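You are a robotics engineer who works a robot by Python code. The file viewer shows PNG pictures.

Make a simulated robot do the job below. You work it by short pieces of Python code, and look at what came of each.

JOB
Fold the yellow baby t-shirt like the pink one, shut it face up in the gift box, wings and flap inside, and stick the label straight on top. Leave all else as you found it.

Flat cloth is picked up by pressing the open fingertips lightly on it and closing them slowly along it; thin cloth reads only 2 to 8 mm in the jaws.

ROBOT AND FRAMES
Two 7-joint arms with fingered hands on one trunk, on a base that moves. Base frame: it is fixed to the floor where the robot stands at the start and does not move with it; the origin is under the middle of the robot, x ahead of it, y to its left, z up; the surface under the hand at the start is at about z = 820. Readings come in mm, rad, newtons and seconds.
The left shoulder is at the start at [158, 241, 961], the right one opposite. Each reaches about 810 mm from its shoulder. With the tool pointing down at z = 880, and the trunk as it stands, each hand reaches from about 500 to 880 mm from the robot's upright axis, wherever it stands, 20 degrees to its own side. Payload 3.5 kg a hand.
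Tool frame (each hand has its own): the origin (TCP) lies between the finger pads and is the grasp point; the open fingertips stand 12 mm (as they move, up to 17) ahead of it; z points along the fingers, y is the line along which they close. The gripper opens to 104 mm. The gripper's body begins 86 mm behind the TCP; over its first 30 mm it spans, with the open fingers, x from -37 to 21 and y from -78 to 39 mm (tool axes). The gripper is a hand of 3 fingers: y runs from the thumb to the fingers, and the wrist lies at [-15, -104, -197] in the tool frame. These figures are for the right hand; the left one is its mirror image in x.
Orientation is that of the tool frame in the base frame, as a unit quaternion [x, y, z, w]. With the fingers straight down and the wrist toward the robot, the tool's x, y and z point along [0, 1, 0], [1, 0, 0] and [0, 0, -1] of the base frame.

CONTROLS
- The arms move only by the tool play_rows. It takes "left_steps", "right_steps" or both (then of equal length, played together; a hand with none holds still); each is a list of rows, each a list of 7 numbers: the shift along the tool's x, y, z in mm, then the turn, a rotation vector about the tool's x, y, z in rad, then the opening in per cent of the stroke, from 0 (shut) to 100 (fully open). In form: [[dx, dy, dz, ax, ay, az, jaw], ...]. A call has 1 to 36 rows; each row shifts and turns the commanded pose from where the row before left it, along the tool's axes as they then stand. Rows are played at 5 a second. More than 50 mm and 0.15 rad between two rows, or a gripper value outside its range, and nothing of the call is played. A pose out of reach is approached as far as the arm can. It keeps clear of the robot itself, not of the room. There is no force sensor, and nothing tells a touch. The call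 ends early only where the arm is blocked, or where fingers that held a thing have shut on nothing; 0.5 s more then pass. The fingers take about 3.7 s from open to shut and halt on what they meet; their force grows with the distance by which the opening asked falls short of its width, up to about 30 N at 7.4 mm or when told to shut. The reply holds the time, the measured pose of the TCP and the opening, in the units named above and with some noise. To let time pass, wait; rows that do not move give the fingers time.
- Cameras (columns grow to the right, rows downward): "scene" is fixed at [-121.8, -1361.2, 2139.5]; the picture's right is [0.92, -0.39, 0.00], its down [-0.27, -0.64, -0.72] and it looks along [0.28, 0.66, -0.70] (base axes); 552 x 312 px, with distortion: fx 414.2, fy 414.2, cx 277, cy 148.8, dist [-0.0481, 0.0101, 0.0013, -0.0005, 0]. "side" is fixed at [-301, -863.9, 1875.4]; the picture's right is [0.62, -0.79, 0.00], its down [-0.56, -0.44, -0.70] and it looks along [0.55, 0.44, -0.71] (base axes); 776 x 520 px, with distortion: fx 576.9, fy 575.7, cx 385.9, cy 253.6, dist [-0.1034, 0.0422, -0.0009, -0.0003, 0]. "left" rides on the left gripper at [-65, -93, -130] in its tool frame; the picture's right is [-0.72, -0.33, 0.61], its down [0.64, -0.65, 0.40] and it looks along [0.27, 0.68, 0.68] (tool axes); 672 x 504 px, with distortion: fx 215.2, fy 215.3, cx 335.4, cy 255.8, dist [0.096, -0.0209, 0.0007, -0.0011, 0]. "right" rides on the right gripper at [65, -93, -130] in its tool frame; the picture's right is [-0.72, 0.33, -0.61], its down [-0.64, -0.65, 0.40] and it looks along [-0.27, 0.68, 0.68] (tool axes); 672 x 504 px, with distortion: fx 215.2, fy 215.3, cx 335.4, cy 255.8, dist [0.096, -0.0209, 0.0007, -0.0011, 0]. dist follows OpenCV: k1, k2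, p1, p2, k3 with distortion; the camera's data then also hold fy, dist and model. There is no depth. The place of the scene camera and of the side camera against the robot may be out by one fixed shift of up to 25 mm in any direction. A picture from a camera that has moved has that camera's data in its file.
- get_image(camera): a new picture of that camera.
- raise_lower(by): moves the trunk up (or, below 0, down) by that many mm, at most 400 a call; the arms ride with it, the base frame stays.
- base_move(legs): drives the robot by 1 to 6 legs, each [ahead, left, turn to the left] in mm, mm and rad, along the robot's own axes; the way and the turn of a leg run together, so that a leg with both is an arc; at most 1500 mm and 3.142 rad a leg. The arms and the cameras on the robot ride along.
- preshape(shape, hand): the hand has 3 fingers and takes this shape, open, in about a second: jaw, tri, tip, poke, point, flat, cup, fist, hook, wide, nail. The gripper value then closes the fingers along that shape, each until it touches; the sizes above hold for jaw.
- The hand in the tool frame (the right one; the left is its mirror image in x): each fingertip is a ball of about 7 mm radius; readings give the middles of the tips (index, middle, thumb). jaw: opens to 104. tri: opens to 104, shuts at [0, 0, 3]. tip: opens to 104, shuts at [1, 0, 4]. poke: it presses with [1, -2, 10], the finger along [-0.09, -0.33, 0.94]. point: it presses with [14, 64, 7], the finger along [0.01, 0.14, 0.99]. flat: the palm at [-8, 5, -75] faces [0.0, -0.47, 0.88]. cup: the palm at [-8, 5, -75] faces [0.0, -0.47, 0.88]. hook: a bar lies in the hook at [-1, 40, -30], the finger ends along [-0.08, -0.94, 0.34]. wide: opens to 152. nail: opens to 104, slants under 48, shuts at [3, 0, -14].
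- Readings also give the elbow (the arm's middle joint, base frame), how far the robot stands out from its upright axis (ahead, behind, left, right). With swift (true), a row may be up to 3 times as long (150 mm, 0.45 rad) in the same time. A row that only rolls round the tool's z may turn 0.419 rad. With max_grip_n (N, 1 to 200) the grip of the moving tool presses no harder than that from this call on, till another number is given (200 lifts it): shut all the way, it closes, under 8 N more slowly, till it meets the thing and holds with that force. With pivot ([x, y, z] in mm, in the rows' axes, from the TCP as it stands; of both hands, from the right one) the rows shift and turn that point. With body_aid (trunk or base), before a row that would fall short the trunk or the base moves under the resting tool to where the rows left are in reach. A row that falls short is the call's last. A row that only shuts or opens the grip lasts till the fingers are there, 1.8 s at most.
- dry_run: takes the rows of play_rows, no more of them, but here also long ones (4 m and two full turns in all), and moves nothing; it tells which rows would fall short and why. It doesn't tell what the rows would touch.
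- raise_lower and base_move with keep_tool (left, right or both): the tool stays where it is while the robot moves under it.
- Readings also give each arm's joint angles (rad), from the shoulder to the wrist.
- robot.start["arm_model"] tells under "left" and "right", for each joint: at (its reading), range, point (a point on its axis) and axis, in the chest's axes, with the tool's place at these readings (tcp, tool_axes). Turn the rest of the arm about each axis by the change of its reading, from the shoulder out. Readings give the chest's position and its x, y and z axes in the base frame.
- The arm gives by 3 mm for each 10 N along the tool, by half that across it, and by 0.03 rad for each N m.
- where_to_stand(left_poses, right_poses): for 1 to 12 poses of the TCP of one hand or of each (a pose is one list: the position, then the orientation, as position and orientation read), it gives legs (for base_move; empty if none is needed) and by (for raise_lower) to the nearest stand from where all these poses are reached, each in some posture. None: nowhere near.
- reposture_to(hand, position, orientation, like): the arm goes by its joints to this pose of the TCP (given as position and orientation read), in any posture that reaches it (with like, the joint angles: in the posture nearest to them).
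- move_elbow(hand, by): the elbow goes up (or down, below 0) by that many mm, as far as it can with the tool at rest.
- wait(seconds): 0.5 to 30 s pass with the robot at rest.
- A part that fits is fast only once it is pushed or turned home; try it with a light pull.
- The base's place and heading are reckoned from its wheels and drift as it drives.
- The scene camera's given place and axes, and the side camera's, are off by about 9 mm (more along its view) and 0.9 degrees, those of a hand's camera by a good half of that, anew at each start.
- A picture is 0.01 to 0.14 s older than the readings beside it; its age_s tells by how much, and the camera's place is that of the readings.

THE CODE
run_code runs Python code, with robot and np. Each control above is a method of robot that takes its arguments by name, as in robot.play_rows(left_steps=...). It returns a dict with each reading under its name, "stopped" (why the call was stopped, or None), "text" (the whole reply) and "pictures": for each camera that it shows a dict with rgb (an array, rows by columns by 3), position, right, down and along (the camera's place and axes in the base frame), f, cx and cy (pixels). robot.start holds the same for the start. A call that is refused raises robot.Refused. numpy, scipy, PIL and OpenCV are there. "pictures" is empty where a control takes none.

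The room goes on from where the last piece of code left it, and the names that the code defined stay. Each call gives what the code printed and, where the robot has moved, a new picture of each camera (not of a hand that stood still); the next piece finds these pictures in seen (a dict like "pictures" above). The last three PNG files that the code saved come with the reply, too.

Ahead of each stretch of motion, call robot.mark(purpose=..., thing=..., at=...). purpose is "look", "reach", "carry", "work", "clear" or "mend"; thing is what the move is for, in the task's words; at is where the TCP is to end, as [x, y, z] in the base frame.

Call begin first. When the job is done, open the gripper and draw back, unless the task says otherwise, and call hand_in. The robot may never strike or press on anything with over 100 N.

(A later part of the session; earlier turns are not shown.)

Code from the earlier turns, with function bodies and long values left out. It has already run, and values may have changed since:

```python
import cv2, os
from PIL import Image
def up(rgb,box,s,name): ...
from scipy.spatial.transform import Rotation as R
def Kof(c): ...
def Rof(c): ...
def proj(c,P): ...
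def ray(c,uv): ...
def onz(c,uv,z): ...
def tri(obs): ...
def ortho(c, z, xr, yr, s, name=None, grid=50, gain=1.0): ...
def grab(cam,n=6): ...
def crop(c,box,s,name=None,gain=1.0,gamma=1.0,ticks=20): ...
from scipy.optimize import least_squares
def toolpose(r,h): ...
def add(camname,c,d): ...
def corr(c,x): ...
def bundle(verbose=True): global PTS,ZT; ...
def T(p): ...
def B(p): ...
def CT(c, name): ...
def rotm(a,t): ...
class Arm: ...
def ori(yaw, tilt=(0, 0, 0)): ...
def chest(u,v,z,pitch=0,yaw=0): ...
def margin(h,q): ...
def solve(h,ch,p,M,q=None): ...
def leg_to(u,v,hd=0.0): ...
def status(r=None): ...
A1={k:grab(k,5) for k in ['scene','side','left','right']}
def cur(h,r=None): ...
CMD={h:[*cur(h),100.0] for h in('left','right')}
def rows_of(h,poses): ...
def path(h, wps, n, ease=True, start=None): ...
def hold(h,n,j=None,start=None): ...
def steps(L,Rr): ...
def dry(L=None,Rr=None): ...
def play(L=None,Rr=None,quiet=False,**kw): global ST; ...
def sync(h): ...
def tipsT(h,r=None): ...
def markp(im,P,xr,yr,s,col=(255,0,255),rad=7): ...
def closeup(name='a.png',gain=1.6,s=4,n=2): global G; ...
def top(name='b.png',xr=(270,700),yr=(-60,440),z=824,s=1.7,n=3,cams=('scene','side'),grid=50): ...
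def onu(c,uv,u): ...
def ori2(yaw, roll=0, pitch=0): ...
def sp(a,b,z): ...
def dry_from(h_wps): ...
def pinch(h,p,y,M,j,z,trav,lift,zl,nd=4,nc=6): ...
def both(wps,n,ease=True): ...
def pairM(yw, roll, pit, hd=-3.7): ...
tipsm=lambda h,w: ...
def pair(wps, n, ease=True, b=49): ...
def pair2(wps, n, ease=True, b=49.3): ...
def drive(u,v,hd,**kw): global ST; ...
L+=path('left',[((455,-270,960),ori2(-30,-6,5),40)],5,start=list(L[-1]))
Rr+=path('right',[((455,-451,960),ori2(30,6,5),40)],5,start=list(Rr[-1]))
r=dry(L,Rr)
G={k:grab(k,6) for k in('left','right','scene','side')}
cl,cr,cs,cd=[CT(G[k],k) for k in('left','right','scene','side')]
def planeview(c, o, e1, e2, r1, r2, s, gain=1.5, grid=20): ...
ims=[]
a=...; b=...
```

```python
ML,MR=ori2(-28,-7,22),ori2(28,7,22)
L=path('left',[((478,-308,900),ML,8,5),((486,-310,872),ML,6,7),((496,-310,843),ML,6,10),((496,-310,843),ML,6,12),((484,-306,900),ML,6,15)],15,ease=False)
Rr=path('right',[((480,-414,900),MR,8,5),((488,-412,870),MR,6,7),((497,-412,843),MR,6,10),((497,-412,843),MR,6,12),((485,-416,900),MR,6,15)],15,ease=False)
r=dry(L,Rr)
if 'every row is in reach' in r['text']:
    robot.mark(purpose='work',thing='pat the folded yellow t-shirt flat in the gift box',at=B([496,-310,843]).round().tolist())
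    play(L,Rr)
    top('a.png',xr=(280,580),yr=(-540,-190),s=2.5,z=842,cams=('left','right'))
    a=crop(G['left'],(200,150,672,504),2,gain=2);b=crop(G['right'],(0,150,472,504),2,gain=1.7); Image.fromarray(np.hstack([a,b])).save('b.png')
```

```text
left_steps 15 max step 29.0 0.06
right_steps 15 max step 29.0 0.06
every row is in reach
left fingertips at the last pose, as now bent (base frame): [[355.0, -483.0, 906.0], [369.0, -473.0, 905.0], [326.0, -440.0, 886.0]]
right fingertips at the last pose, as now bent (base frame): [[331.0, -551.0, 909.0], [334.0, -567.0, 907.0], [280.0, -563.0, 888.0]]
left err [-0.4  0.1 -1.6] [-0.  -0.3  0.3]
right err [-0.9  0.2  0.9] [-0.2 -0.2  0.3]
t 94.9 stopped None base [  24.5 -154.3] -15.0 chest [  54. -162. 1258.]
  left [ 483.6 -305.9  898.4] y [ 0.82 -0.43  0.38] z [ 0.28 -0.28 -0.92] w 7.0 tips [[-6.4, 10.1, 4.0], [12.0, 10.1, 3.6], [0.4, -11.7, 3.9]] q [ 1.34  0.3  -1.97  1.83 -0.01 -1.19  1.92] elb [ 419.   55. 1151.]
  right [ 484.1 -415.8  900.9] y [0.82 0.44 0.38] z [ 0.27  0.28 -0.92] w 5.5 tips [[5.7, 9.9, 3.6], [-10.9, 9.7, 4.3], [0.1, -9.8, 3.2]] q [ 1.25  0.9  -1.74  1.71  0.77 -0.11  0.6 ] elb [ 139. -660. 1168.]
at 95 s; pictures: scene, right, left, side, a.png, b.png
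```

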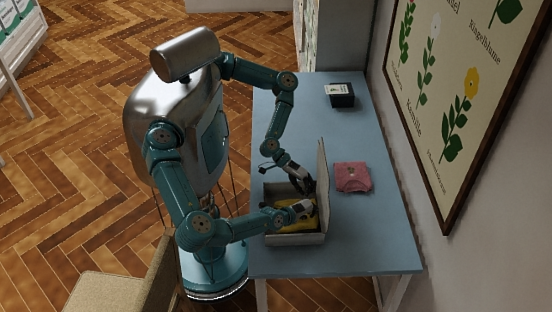

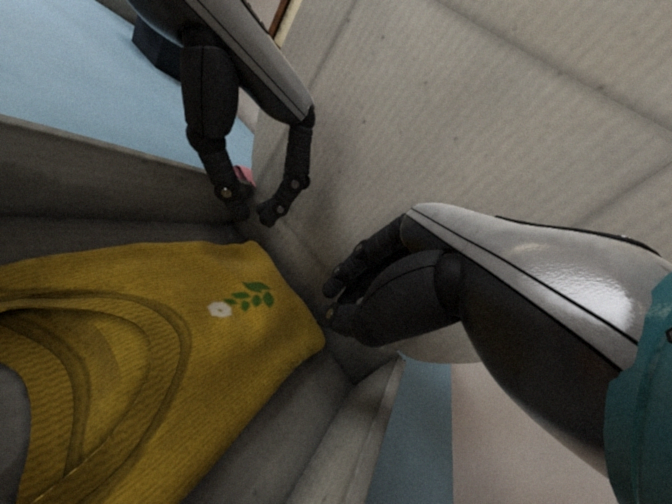

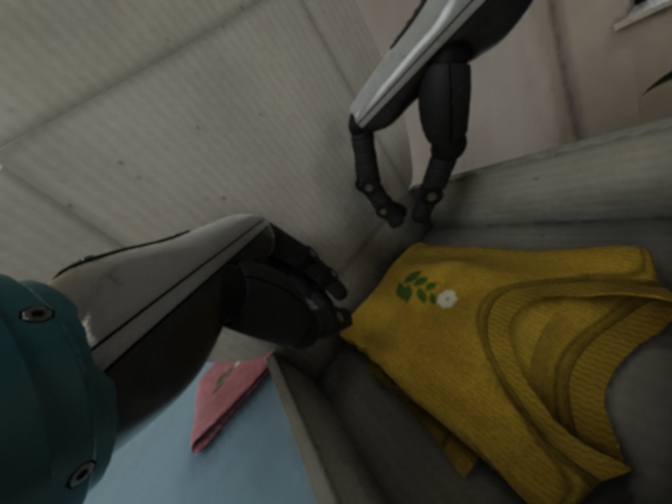

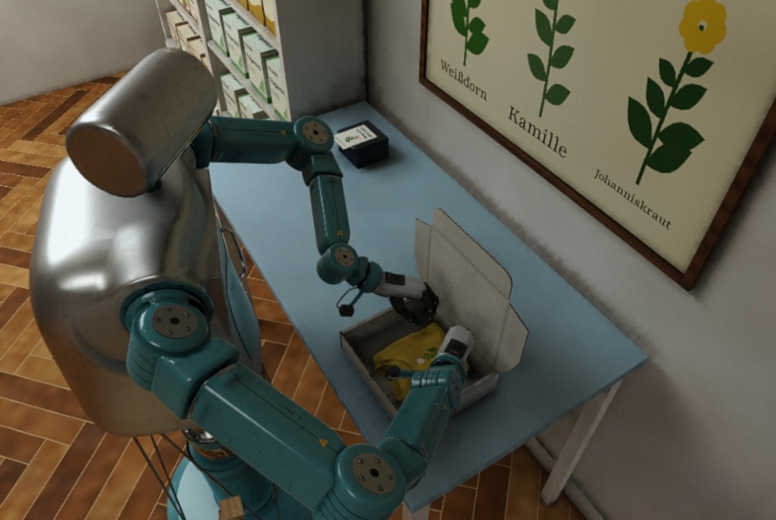

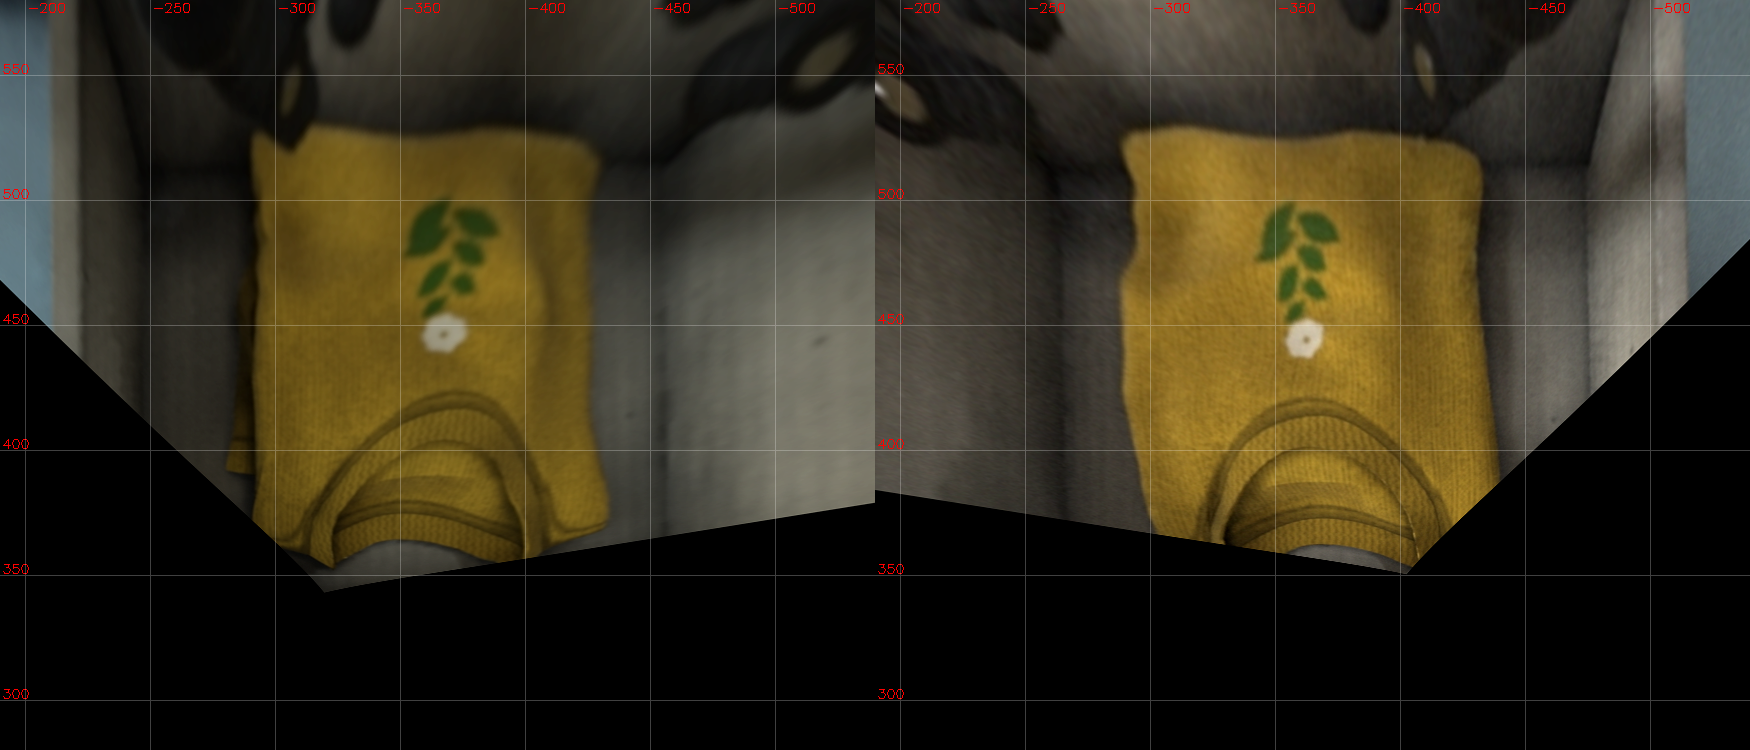

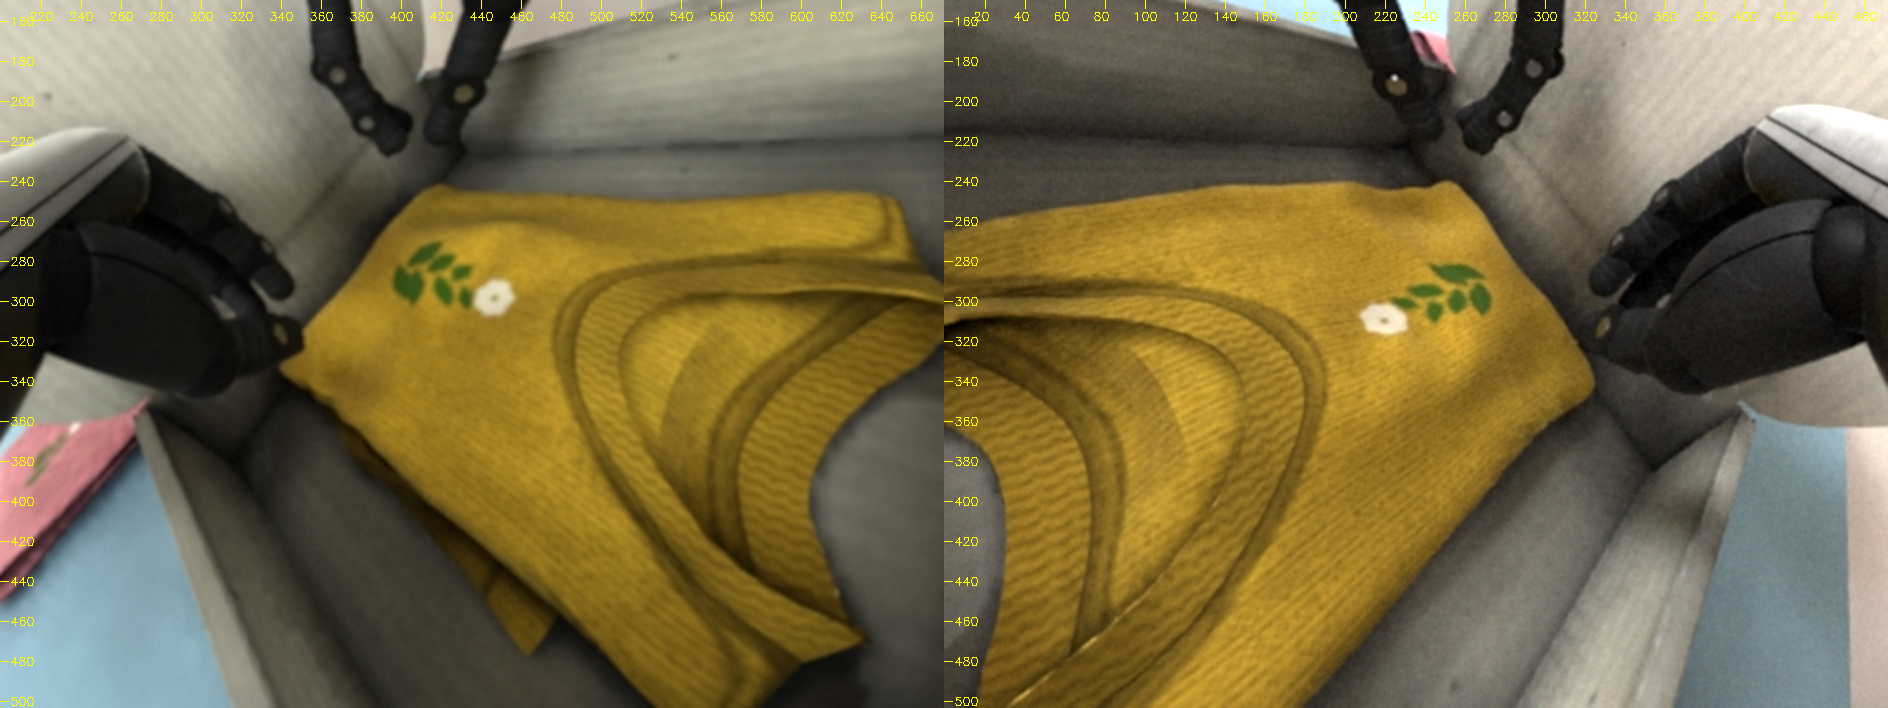

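```python
BH=0.9 # box heading, deg
Rb=R.from_euler('z',BH,degrees=True).as_matrix()
HG=np.array([540.2,-359,882.]) # hinge middle
def tipc(w): return np.array([0,w/2+7,3.8])   # mean of the two finger balls, tool frame
def flap_pose(th,pit,w,d=42,off=8.6,phi=90):
    # finger balls on the flap's outer face, d from the crease
    ph=np.radians(phi); c=np.array([-211*np.cos(ph),0,211*np.sin(ph)])
    a=np.radians(90-phi+th); e=np.array([-np.sin(a),0,np.cos(a)]); n=np.array([np.cos(a),0,np.sin(a)])
    f=HG+Rb@(c+d*e+off*n); M=Rb@ori2(0,0,pit)
    return f-M@tipc(w),M
p0,M0=flap_pose(0,22,4.5); print(p0)
Rr=path('right',[((462,-395,1000),ori2(18,4,22),12,1),((462,-365,1150),ori2(5,0,22),24,2.3),((500,-359,1190),M0,24,2.9),(p0+[0,0,48],M0,24,3.4),(p0,M0,24,4.4)],22)
L=path('left',[((462,-285,960),ori2(-20,-25,15),12,1),((455,-200,1010),ori2(5,-60,5),24,2),((490,-140,1030),ori2(25+BH,-88,0),24,3)],22)
r=dry(L,Rr)
```

```text
[ 538.800217   -359.02198955 1135.05818766]
left_steps 22 max step 19.6 0.12
right_steps 22 max step 31.3 0.05
every row is in reach
left fingertips at the last pose, as now bent (base frame): [[417.0, -309.0, 1035.0], [417.0, -308.0, 1018.0], [396.0, -309.0, 1029.0]]
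right fingertips at the last pose, as now bent (base frame): [[387.0, -524.0, 1136.0], [382.0, -540.0, 1136.0], [368.0, -523.0, 1130.0]]
at 95 s; pictures: scene, side
```

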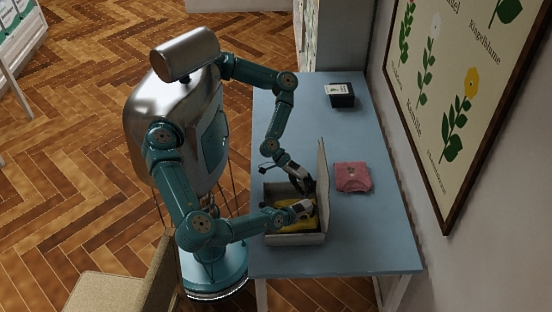

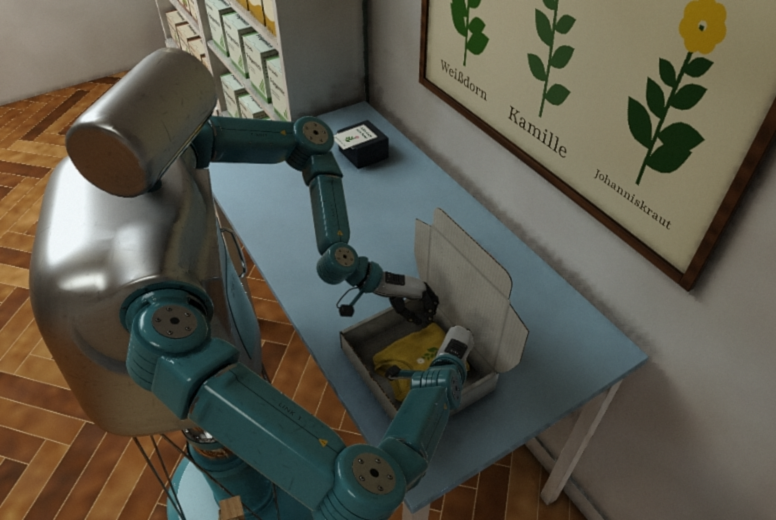

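```python
robot.mark(purpose='reach',thing='flap of the gift box',at=B(p0).round().tolist())
play(L,Rr)
def fixedview(name='a.png',n=3):
    for k in('scene','side'): G[k]=grab(k,n)
    a=crop(G['scene'],(245,115,355,255),6.5,gain=1.6);b=crop(G['side'],(320,170,545,452),910/282,gain=1.6)
    h=min(a.shape[0],b.shape[0]); Image.fromarray(np.hstack([a[:h],b[:h]])).save(name)
fixedview()
```

```text
left err [-0.4 -0.1 -0.7] [ 0.2 -0.2  0.1]
right err [-0.5  1.4  1.5] [ 0.1 -0.1  0.2]
t 99.7 stopped None base [  24.4 -154.2] -15.0 chest [  54. -162. 1258.]
  left [ 489.6 -140.1 1029.3] y [0.9  0.44 0.  ] z [ 0.44 -0.9  -0.04] w 24.7 tips [[-6.0, 18.7, 3.9], [11.6, 19.1, 3.7], [-0.2, -20.0, 3.2]] q [ 0.1   0.79 -0.79  2.26 -0.94 -0.78  3.  ] elb [ 208.  253. 1029.]
  right [ 538.3 -357.6 1136.6] y [0.93 0.02 0.38] z [ 0.38  0.01 -0.93] w 24.7 tips [[5.4, 19.3, 4.0], [-11.1, 19.2, 4.2], [0.8, -19.8, 3.7]] q [ 1.44  0.59 -1.24  2.02  0.59 -1.34  1.09] elb [ 226. -607. 1208.]
at 100 s; pictures: scene, right, left, side, a.png
```

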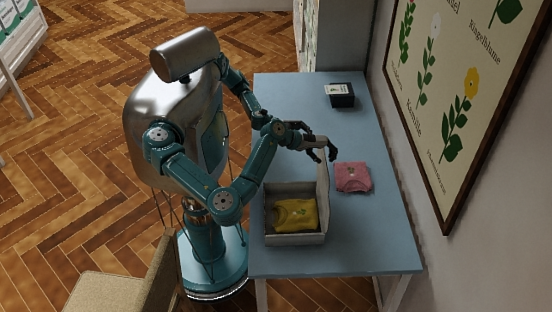

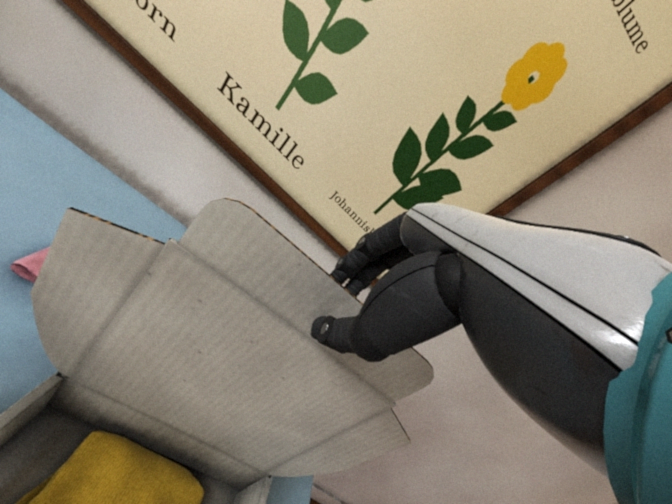

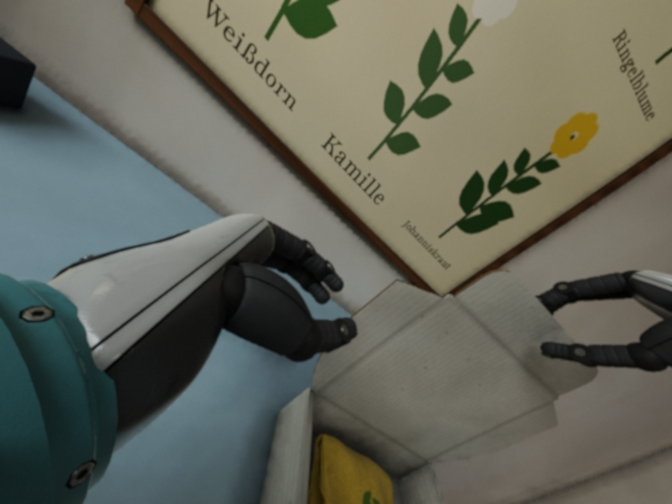

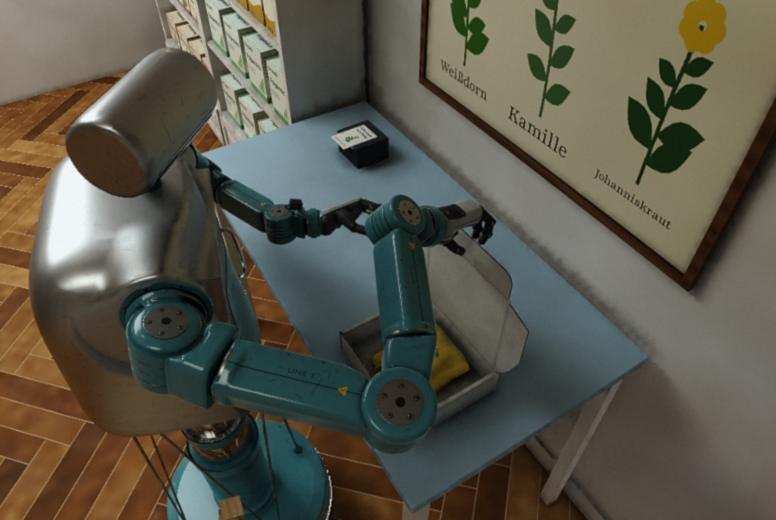

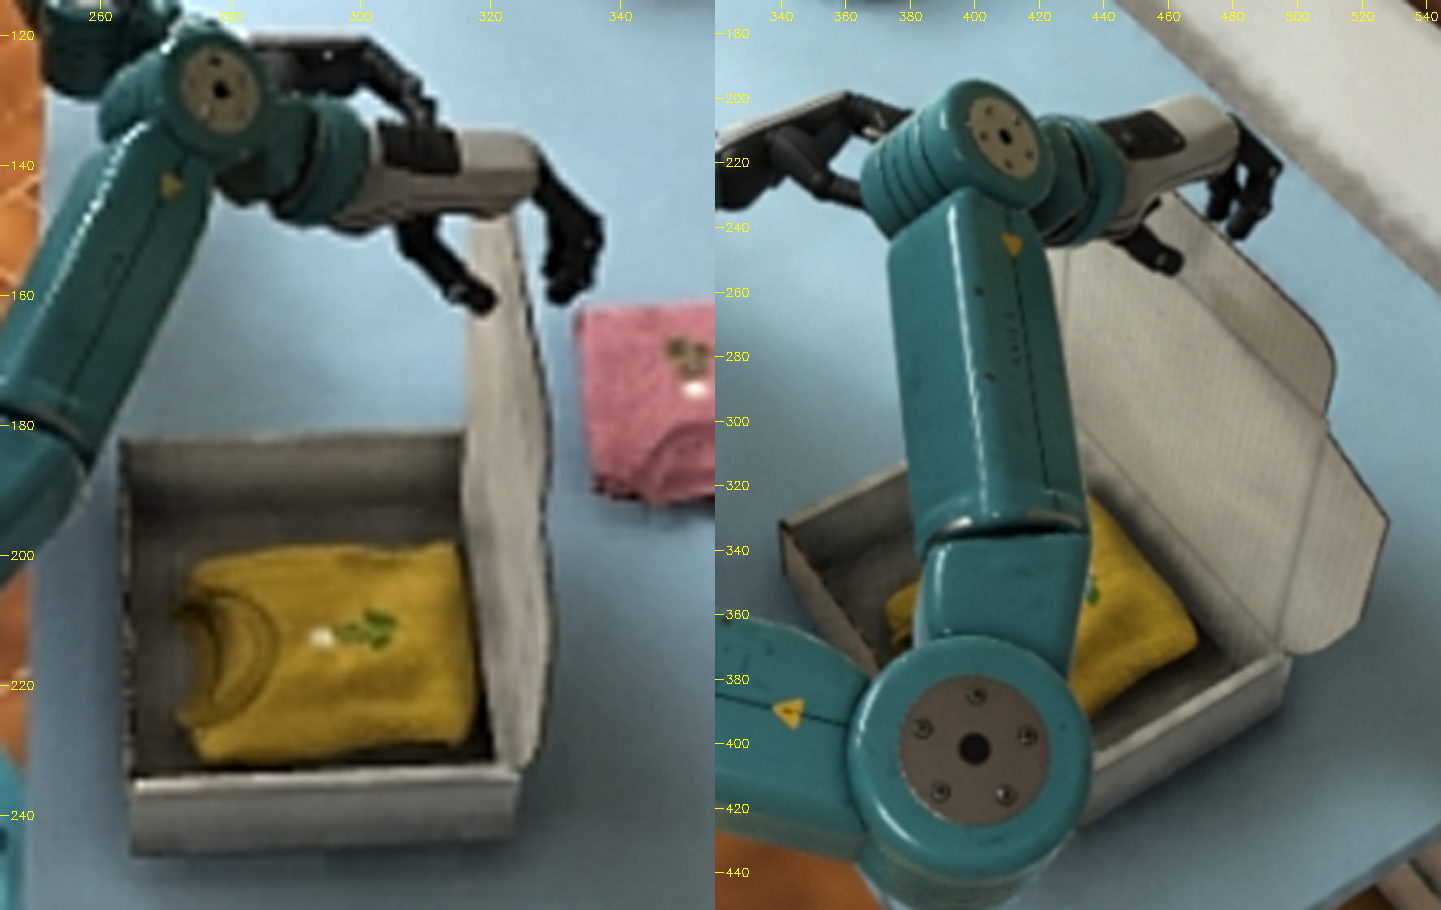

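```python
G={k:grab(k,4) for k in('left','right','scene','side')}
BX=dict(u=540.2,v=-359,hd=0.9,phi=90,fl=0,wl=0,wr=0)
LL,HW,WW,FH=211,117.5,54,59
def boxpts(b):
    Rb=R.from_euler('z',b['hd'],degrees=True).as_matrix(); H=np.array([b['u'],b['v'],882.]); ph=np.radians(b['phi'])
    s=np.array([-np.cos(ph),0,np.sin(ph)]); n=np.array([-np.sin(ph),0,-np.cos(ph)]); y=np.array([0,1.,0]) # n: inner normal
    P={}
    for sg,N,k in((1,'L','wl'),(-1,'R','wr')):
        t=np.radians(b[k]); e=sg*y*np.cos(t)+n*np.sin(t); c=sg*HW*y
        P['h'+N]=c; P['c'+N]=c+LL*s
        for i,(a,w) in enumerate([(4,6),(20,24),(40,35),(60,43),(90,53),(188,WW),(208,2)]): P['w%d'%i+N]=c+a*s+w*e
        t=np.radians(b['fl']); e=s*np.cos(t)+n*np.sin(t)
        for i,(a,w) in enumerate([(0,114),(38,114),(53,108),(FH,93)]): P['f%d'%i+N]=LL*s+a*e+sg*w*y
        P['tF'+N]=np.array([-215.5,sg*128.5,3]); P['tB'+N]=np.array([1,sg*128.5,3]); P['bF'+N]=np.array([-215.5,sg*128.5,-62]); P['bB'+N]=np.array([1,sg*128.5,-62])
        P['iF'+N]=np.array([-212.5,sg*119.5,3]); P['iB'+N]=np.array([-2,sg*119.5,3])
    return {k:H+Rb@v for k,v in P.items()}
LINES=[['hL','cL','cR','hR','hL'],['w%dL'%i for i in range(7)],['w%dR'%i for i in range(7)],['f0L','f1L','f2L','f3L','f3R','f2R','f1R','f0R'],['tBL','tFL','tFR','tBR'],['iBL','iFL','iFR','iBR'],['tFL','bFL','bFR','tFR'],['bFR','bBR','tBR'],['bFL','bBL','tBL']]
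DRIFT=np.zeros(3)
def CF(k):
    c=CT(G[k],k)
    if k in('scene','side'): c['position']=c['position']+DRIFT
    return c
def overlay(k,box,s,b=None,gain=1.5):
    c=CF(k); im=crop(c,box,s,gain=gain); P=boxpts(b or BX)
    for ln in LINES:
        for a,bb in zip(ln[:-1],ln[1:]):
            q=proj(c,P[a]+np.linspace(0,1,24)[:,None]*(P[bb]-P[a])); q=q[q[:,0]>-5e3]
            for x,y in (q-box[:2]+.5)*s: 
                if abs(x)<5e3 and abs(y)<5e3: cv2.circle(im,(int(x),int(y)),1,(255,0,255),-1)
    return im
def fitbox(obs,free,verbose=True):
    cams={k:CF(k) for k in {o[0] for o in obs}}
    def res(x):
        b=dict(BX); b.update(zip(free,x)); P=boxpts(b)
        return np.concatenate([proj(cams[k],P[n])[0]-np.array(uv) for k,n,uv in obs])
    s=least_squares(res,[BX[k] for k in free],loss='soft_l1'); BX.update(zip(free,map(float,s.x)))
    print({k:round(v,1) for k,v in BX.items()},'res',np.round(np.linalg.norm(s.fun.reshape(-1,2),axis=1),1))
Image.fromarray(overlay('right',(0,170,470,504),3,gain=1.2)).save('a.png')
Image.fromarray(overlay('left',(240,240,640,504),3.5)).save('b.png')
a=overlay('scene',(245,115,355,255),6.5);b=overlay('side',(320,170,545,452),910/282)
Image.fromarray(np.hstack([a[:905],b[:905]])).save('c.png')
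```

```text
at 100 s; pictures: a.png, b.png, c.png
```

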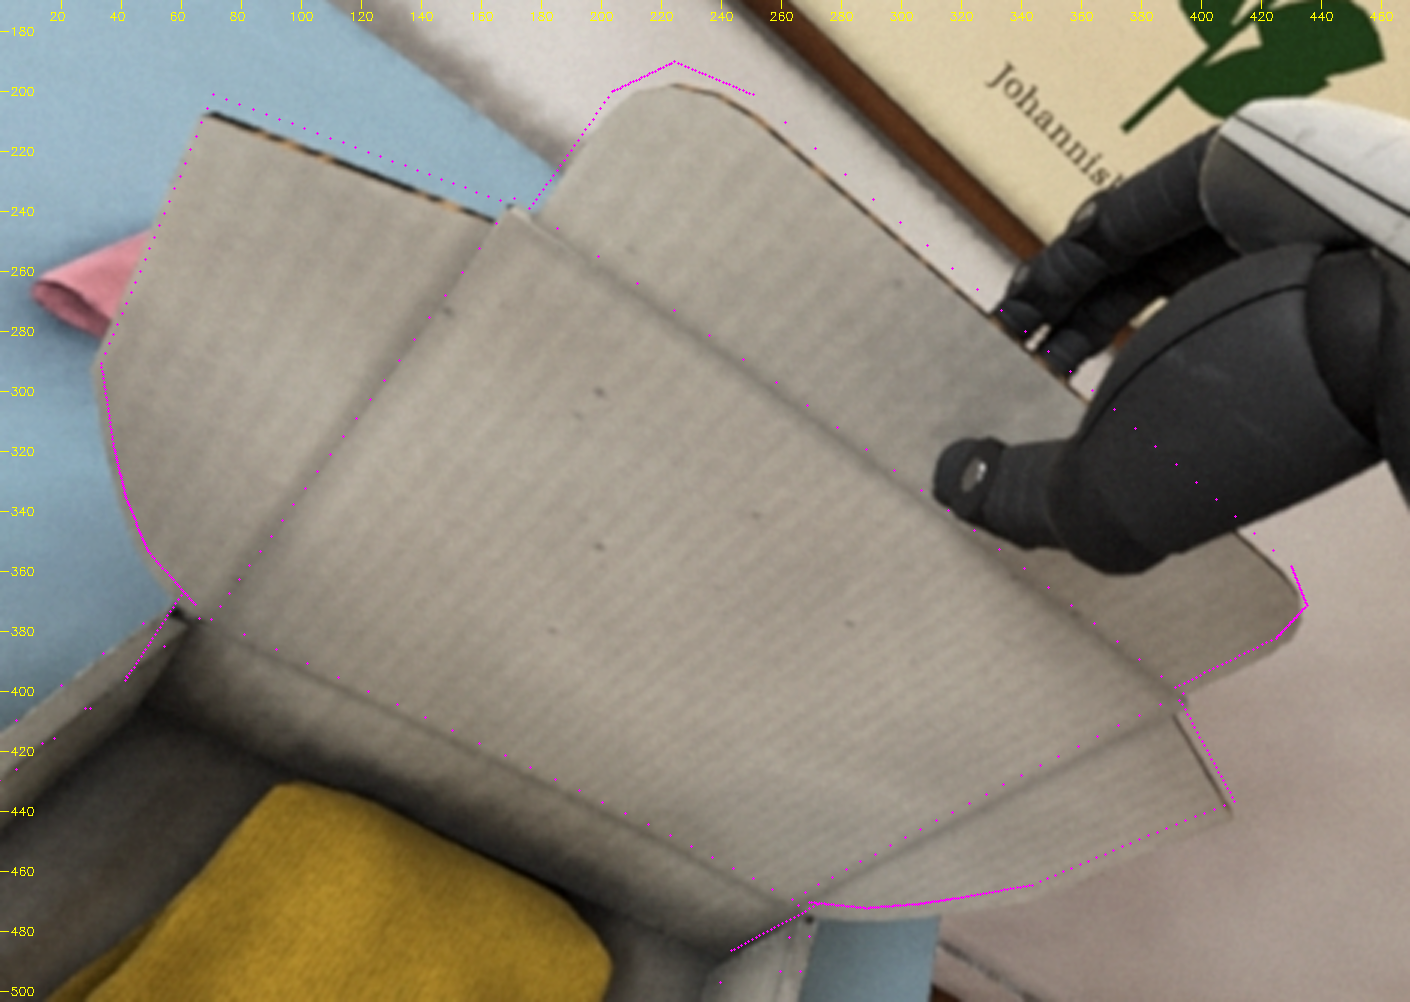

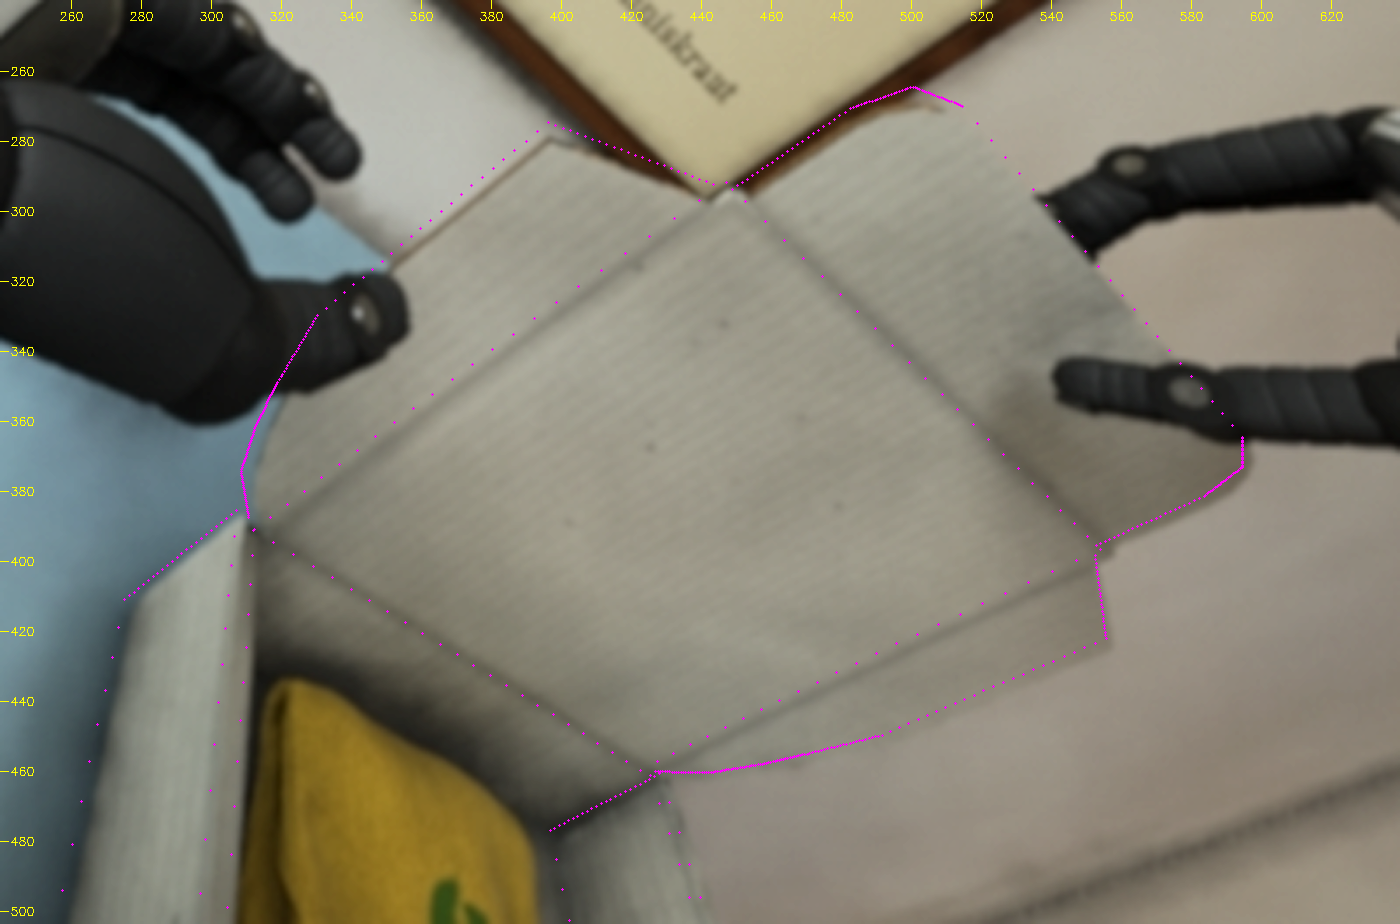

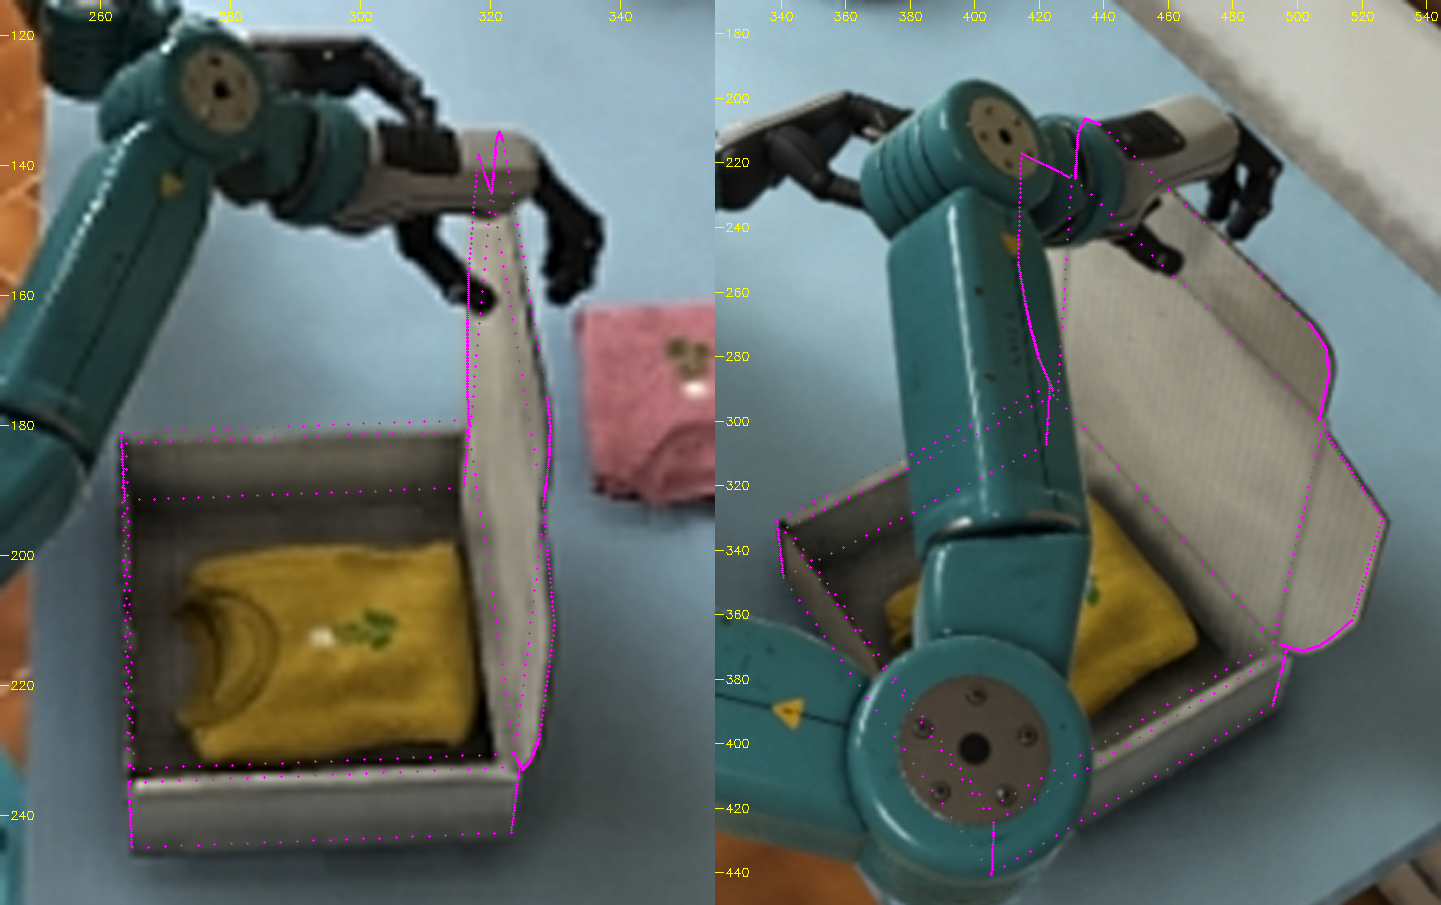

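```python
for n,a,b in [('w5L',(396.6,279.5),(68.3,207.7)),('cL',(448,295),(169.5,239)),('cR',(557,398),(395,404)),('w5R',(557,425),(411,440.5)),('hL',(312,391),(65,376)),('hR',(428,461),(266,472)),('sp1',(425,367.5),(199,352)),('sp2',(468,359),(251.5,341.5)),('sp3',(446,332),(199,300.5))]:
    print(n,tri([(CF('left'),a),(CF('right'),b)]))
import inspect
FH=56
_old=boxpts
def boxpts(b):
    Rb=R.from_euler('z',b['hd'],degrees=True).as_matrix(); H=np.array([b['u'],b['v'],882.]); ph=np.radians(b['phi'])
    s=np.array([-np.cos(ph),0,np.sin(ph)]); n=np.array([-np.sin(ph),0,-np.cos(ph)]); y=np.array([0,1.,0])
    P={}
    for sg,N,k in((1,'L','wl'),(-1,'R','wr')):
        t=np.radians(b[k]); e=sg*y*np.cos(t)+n*np.sin(t); c=sg*HW*y
        P['h'+N]=c; P['c'+N]=c+LL*s
        for i,(a,w) in enumerate([(4,6),(20,24),(40,35),(60,43),(90,54),(186,WW),(206,2)]): P['w%d'%i+N]=c+a*s+w*e
        t=np.radians(b['fl']); e=s*np.cos(t)+n*np.sin(t)
        for i,(a,w) in enumerate([(0,114),(36,114),(50,108),(FH,94)]): P['f%d'%i+N]=LL*s+a*e+sg*w*y
        P['tF'+N]=np.array([-215.5,sg*128.5,3]); P['tB'+N]=np.array([1,sg*128.5,3]); P['bF'+N]=np.array([-215.5,sg*128.5,-62]); P['bB'+N]=np.array([1,sg*128.5,-62])
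        P['iF'+N]=np.array([-212.5,sg*119.5,3]); P['iB'+N]=np.array([-2,sg*119.5,3])
    return {k:H+Rb@v for k,v in P.items()}
fitbox([('left','w5L',(396.6,279.5)),('left','cL',(448,295)),('left','cR',(557,398)),('left','w5R',(557,425)),('left','hL',(312,391)),('left','hR',(428,461)),
        ('right','w5L',(68.3,207.7)),('right','cL',(169.5,239)),('right','cR',(395,404)),('right','w5R',(411,440.5)),('right','hL',(65,376)),('right','hR',(266,472))],['u','v','hd','phi','wl','wr'])
```

```text
w5L (array([ 534.6, -190.1, 1067.3]), array([0.3, 0.3]))
cL (array([ 535.8, -243. , 1091.8]), array([0.4, 0.4]))
cR (array([ 538.7, -475.5, 1094.3]), array([0.5, 0.5]))
w5R (array([ 540. , -530.9, 1068.9]), array([0.1, 0.1]))
hL (array([ 535.8, -239.2,  884.9]), array([0.1, 0.1]))
hR (array([ 537.6, -476.2,  890.5]), array([0.1, 0.1]))
sp1 (array([ 535.2, -311.2, 1010.9]), array([0.3, 0.3]))
sp2 (array([ 535.9, -335.8, 1054.7]), array([0.3, 0.3]))
sp3 (array([ 534.9, -282.5, 1061.2]), array([0.2, 0.2]))
{'u': 538.5, 'v': -360.7, 'hd': 1.1, 'phi': 89.7, 'fl': 0, 'wl': -0.7, 'wr': 0.3} res [1.5 1.6 1.2 0.7 2.5 4.4 1.6 0.4 0.5 0.3 5.  1.9]
at 100 s; pictures: none, as the robot has not moved
```

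```python
sync('right'); sync('left')
BH=1.1; Rb=R.from_euler('z',BH,degrees=True).as_matrix(); HG=np.array([538.5,-360,882.])
p0,M0=flap_pose(0,22,4.5)
Rr=[(p0,M0,j) for j in(19,14,9,4,4,4)]
for th in np.linspace(0,60,11)[1:]:
    p,M=flap_pose(th,22+th,4.5); Rr.append((p,M,4))
r=dry(None,Rr)
if 'every row is in reach' in r['text']:
    robot.mark(purpose='work',thing='crease the flap of the gift box',at=B(Rr[-1][0]).round().tolist())
    play(None,Rr,max_grip_n=5)
    G={k:grab(k,3) for k in('left','right','scene','side')}
    BX['fl']=60
    Image.fromarray(overlay('left',(240,240,640,504),3.5)).save('b.png')
    a=overlay('scene',(245,115,355,255),6.5);b=overlay('side',(320,170,545,452),910/282)
    Image.fromarray(np.hstack([a[:905],b[:905]])).save('c.png')
```

```text
right_steps 16 max step 4.4 0.105
every row is in reach
right fingertips at the last pose, as now bent (base frame): [[348.0, -512.0, 1131.0], [342.0, -528.0, 1131.0], [340.0, -516.0, 1092.0]]
right err [-2.5 -0.3  4.9] [-0.  -0.3  0.2]
t 104.8 stopped None base [  24.5 -154.3] -15.0 chest [  53. -162. 1257.]
  left [ 488.8 -140.2 1029.2] y [0.9  0.44 0.  ] z [ 0.44 -0.9  -0.04] w 24.7 tips [[-6.0, 18.7, 3.9], [11.6, 19.1, 3.7], [-0.2, -20.0, 3.2]] q [ 0.1   0.79 -0.79  2.26 -0.93 -0.79  3.  ] elb [ 208.  253. 1029.]
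  right [ 498.9 -361.  1117.7] y [0.13 0.   0.99] z [ 0.99  0.02 -0.13] w 5.5 tips [[7.4, 13.0, 4.9], [-11.4, 10.4, 4.2], [0.0, -5.1, 1.7]] q [ 0.84  0.7  -1.41  2.04 -1.32 -1.14  1.91] elb [ 135. -611. 1076.]
at 105 s; pictures: scene, right, side, b.png, c.png
```

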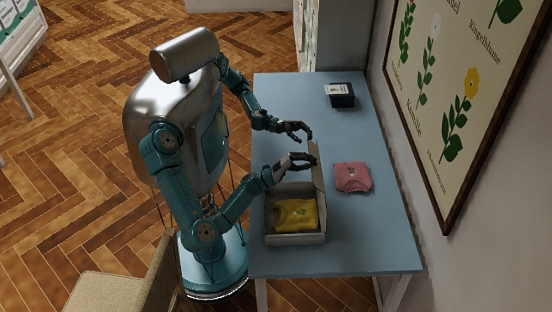

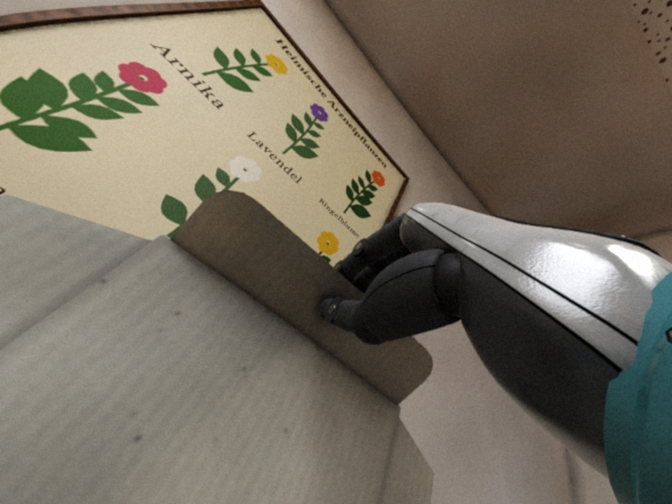

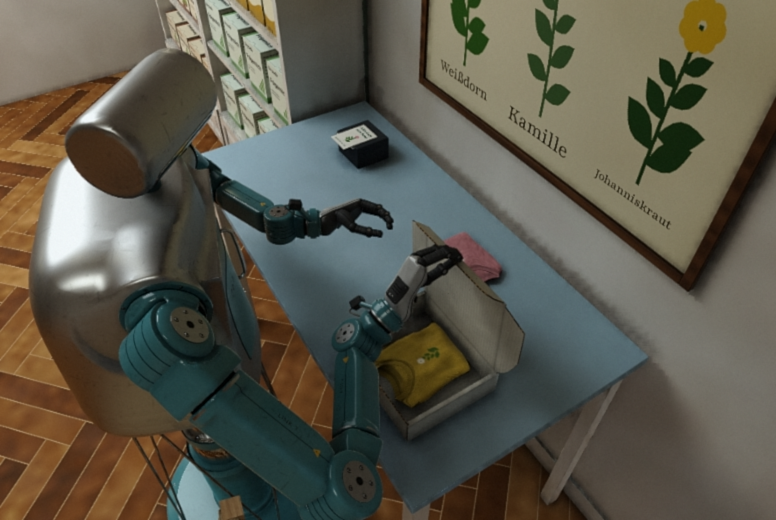

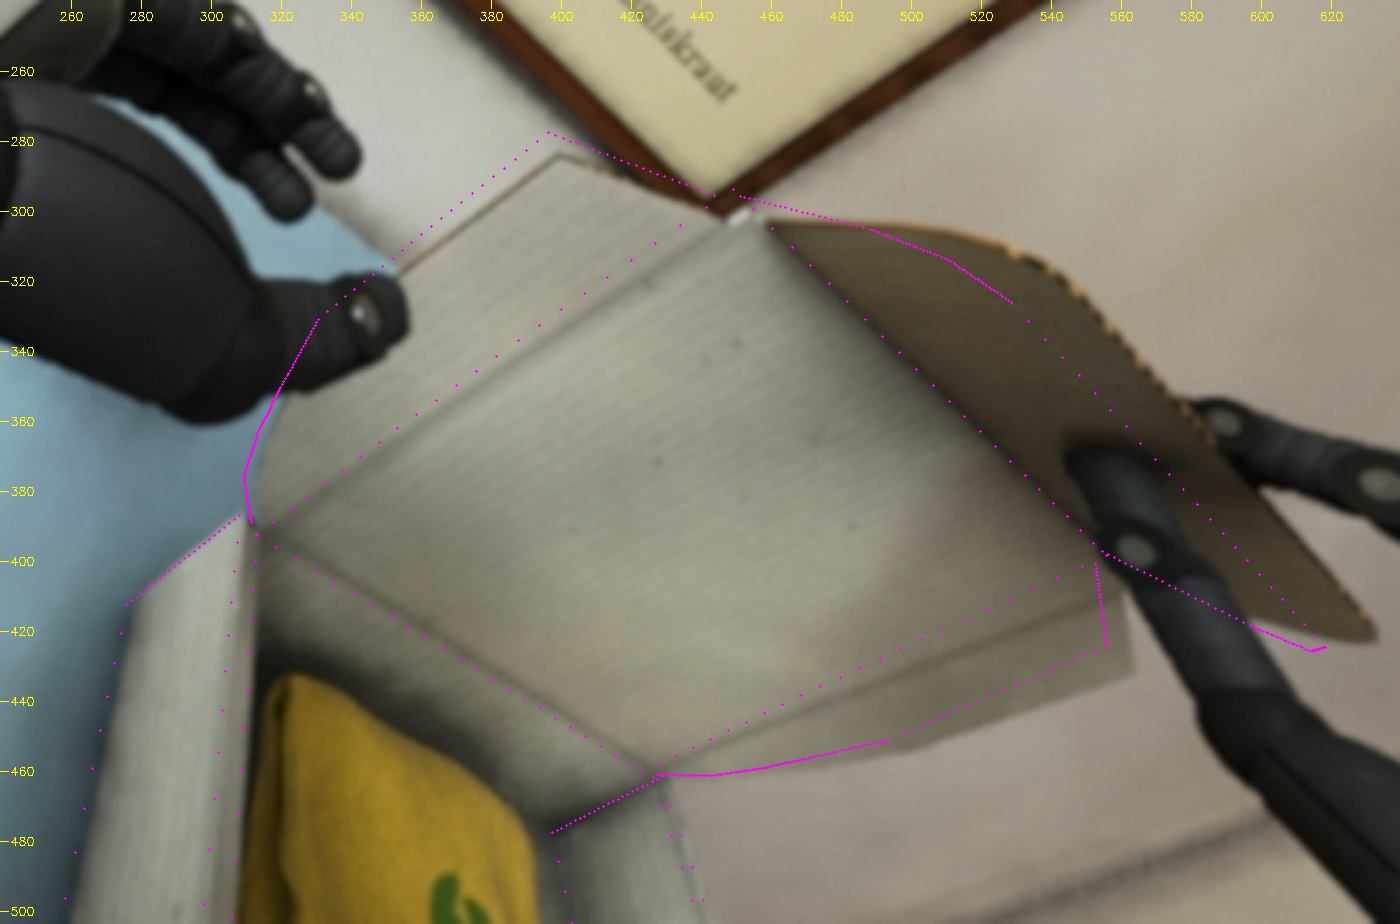

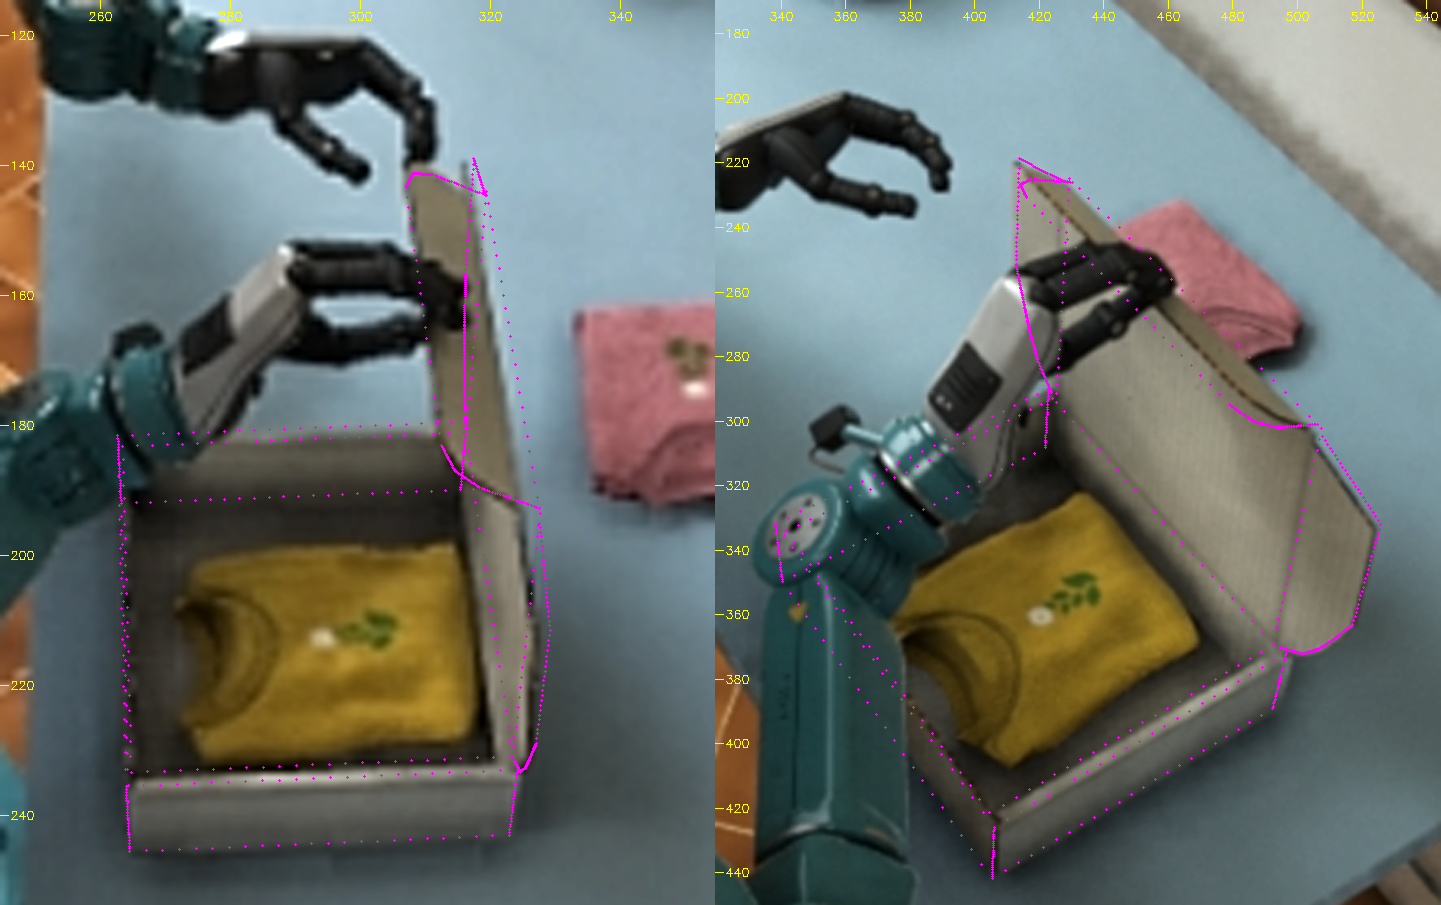

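```python
r=robot.get_image(camera='right'); print(r['text'][:700]); print(cur('right',r)[0] if 'right_position' in r else '', CMD['right'][0])
fitbox([('left','w5L',(399,283.5)),('left','cL',(452,301)),('left','w5R',(563,432)),('left','hL',(312,391)),('left','hR',(428,461)),('left','f3R',(633,421)),('left','f3L',(545,321)),
        ('right','cL',(166,237)),('right','cR',(398,406))],['phi','fl','wl','wr'])
print(tipsT('right').round(1)); P=boxpts(BX); print((P['cL']+P['cR'])/2)
```

```text
taken
 [ 501.3834046  -360.71267504 1112.81669662]
{'u': 538.5, 'v': -360.7, 'hd': 1.1, 'phi': 87.1, 'fl': 43.5, 'wl': 1.4, 'wr': 1.1} res [0.2 2.4 0.8 1.7 4.8 1.9 1.4 5.3 3.7]
[[ 505.3 -353.4 1129.9]
 [ 504.7 -372.3 1127.5]
 [ 499.9 -361.  1112.4]]
[ 527.66046399 -360.90127785 1092.7235833 ]
at 105 s; pictures: none, as the robot has not moved
```

```python
Rr=[]
for th,pit,j in [(67,85,4),(74,88,4),(81,90,4),(86,90,9),(90,89,14),(94,88,19),(97,87,24),(100,86,29),(103,85,34),(106,84,39),(108,83,44),(110,82,48)]:
    p,M=flap_pose(th,pit,j*1.04+0.3); Rr.append((p,M,j))
r=dry(None,Rr)
def look(views=('left',),fixed=True):
    global G
    G={k:grab(k,3) for k in('left','right','scene','side')}
    for v,nm in zip(views,('a.png','b.png')): Image.fromarray(overlay(v,(0,0,672,504),2.2,gain=1.5 if v=='left' else 1.2)).save(nm)
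    if fixed:
        a=overlay('scene',(245,115,355,255),6.5);b=overlay('side',(320,170,545,452),910/282)
        Image.fromarray(np.hstack([a[:905],b[:905]])).save('c.png')
if 'every row is in reach' in r['text']:
    play(None,Rr); BX.update(phi=89.7,fl=108,wl=0,wr=0); look()
```

```text
right_steps 12 max step 6.3 0.052
every row is in reach
right fingertips at the last pose, as now bent (base frame): [[336.0, -507.0, 1067.0], [328.0, -524.0, 1065.0], [328.0, -512.0, 1050.0]]
right err [-2.2  0.8  5. ] [-0.1 -1.  -0.1]
t 107.9 stopped None base [  24.4 -154.2] -15.0 chest [  53. -162. 1257.]
  left [ 488.8 -140.  1029.3] y [0.9  0.44 0.  ] z [ 0.44 -0.9  -0.04] w 24.7 tips [[-6.0, 18.7, 3.9], [11.6, 19.1, 3.7], [-0.2, -20.0, 3.2]] q [ 0.1   0.79 -0.79  2.26 -0.94 -0.79  3.  ] elb [ 208.  253. 1029.]
  right [ 485.7 -360.1 1060.4] y [0.12 0.   0.99] z [ 0.99  0.02 -0.12] w 53.5 tips [[6.5, 36.3, 3.8], [-11.2, 34.4, 3.7], [-0.9, -34.4, 2.6]] q [ 0.76  0.67 -1.48  1.91 -1.5  -1.21  2.05] elb [ 123. -600. 1057.]
at 108 s; pictures: scene, right, side, a.png, c.png
```

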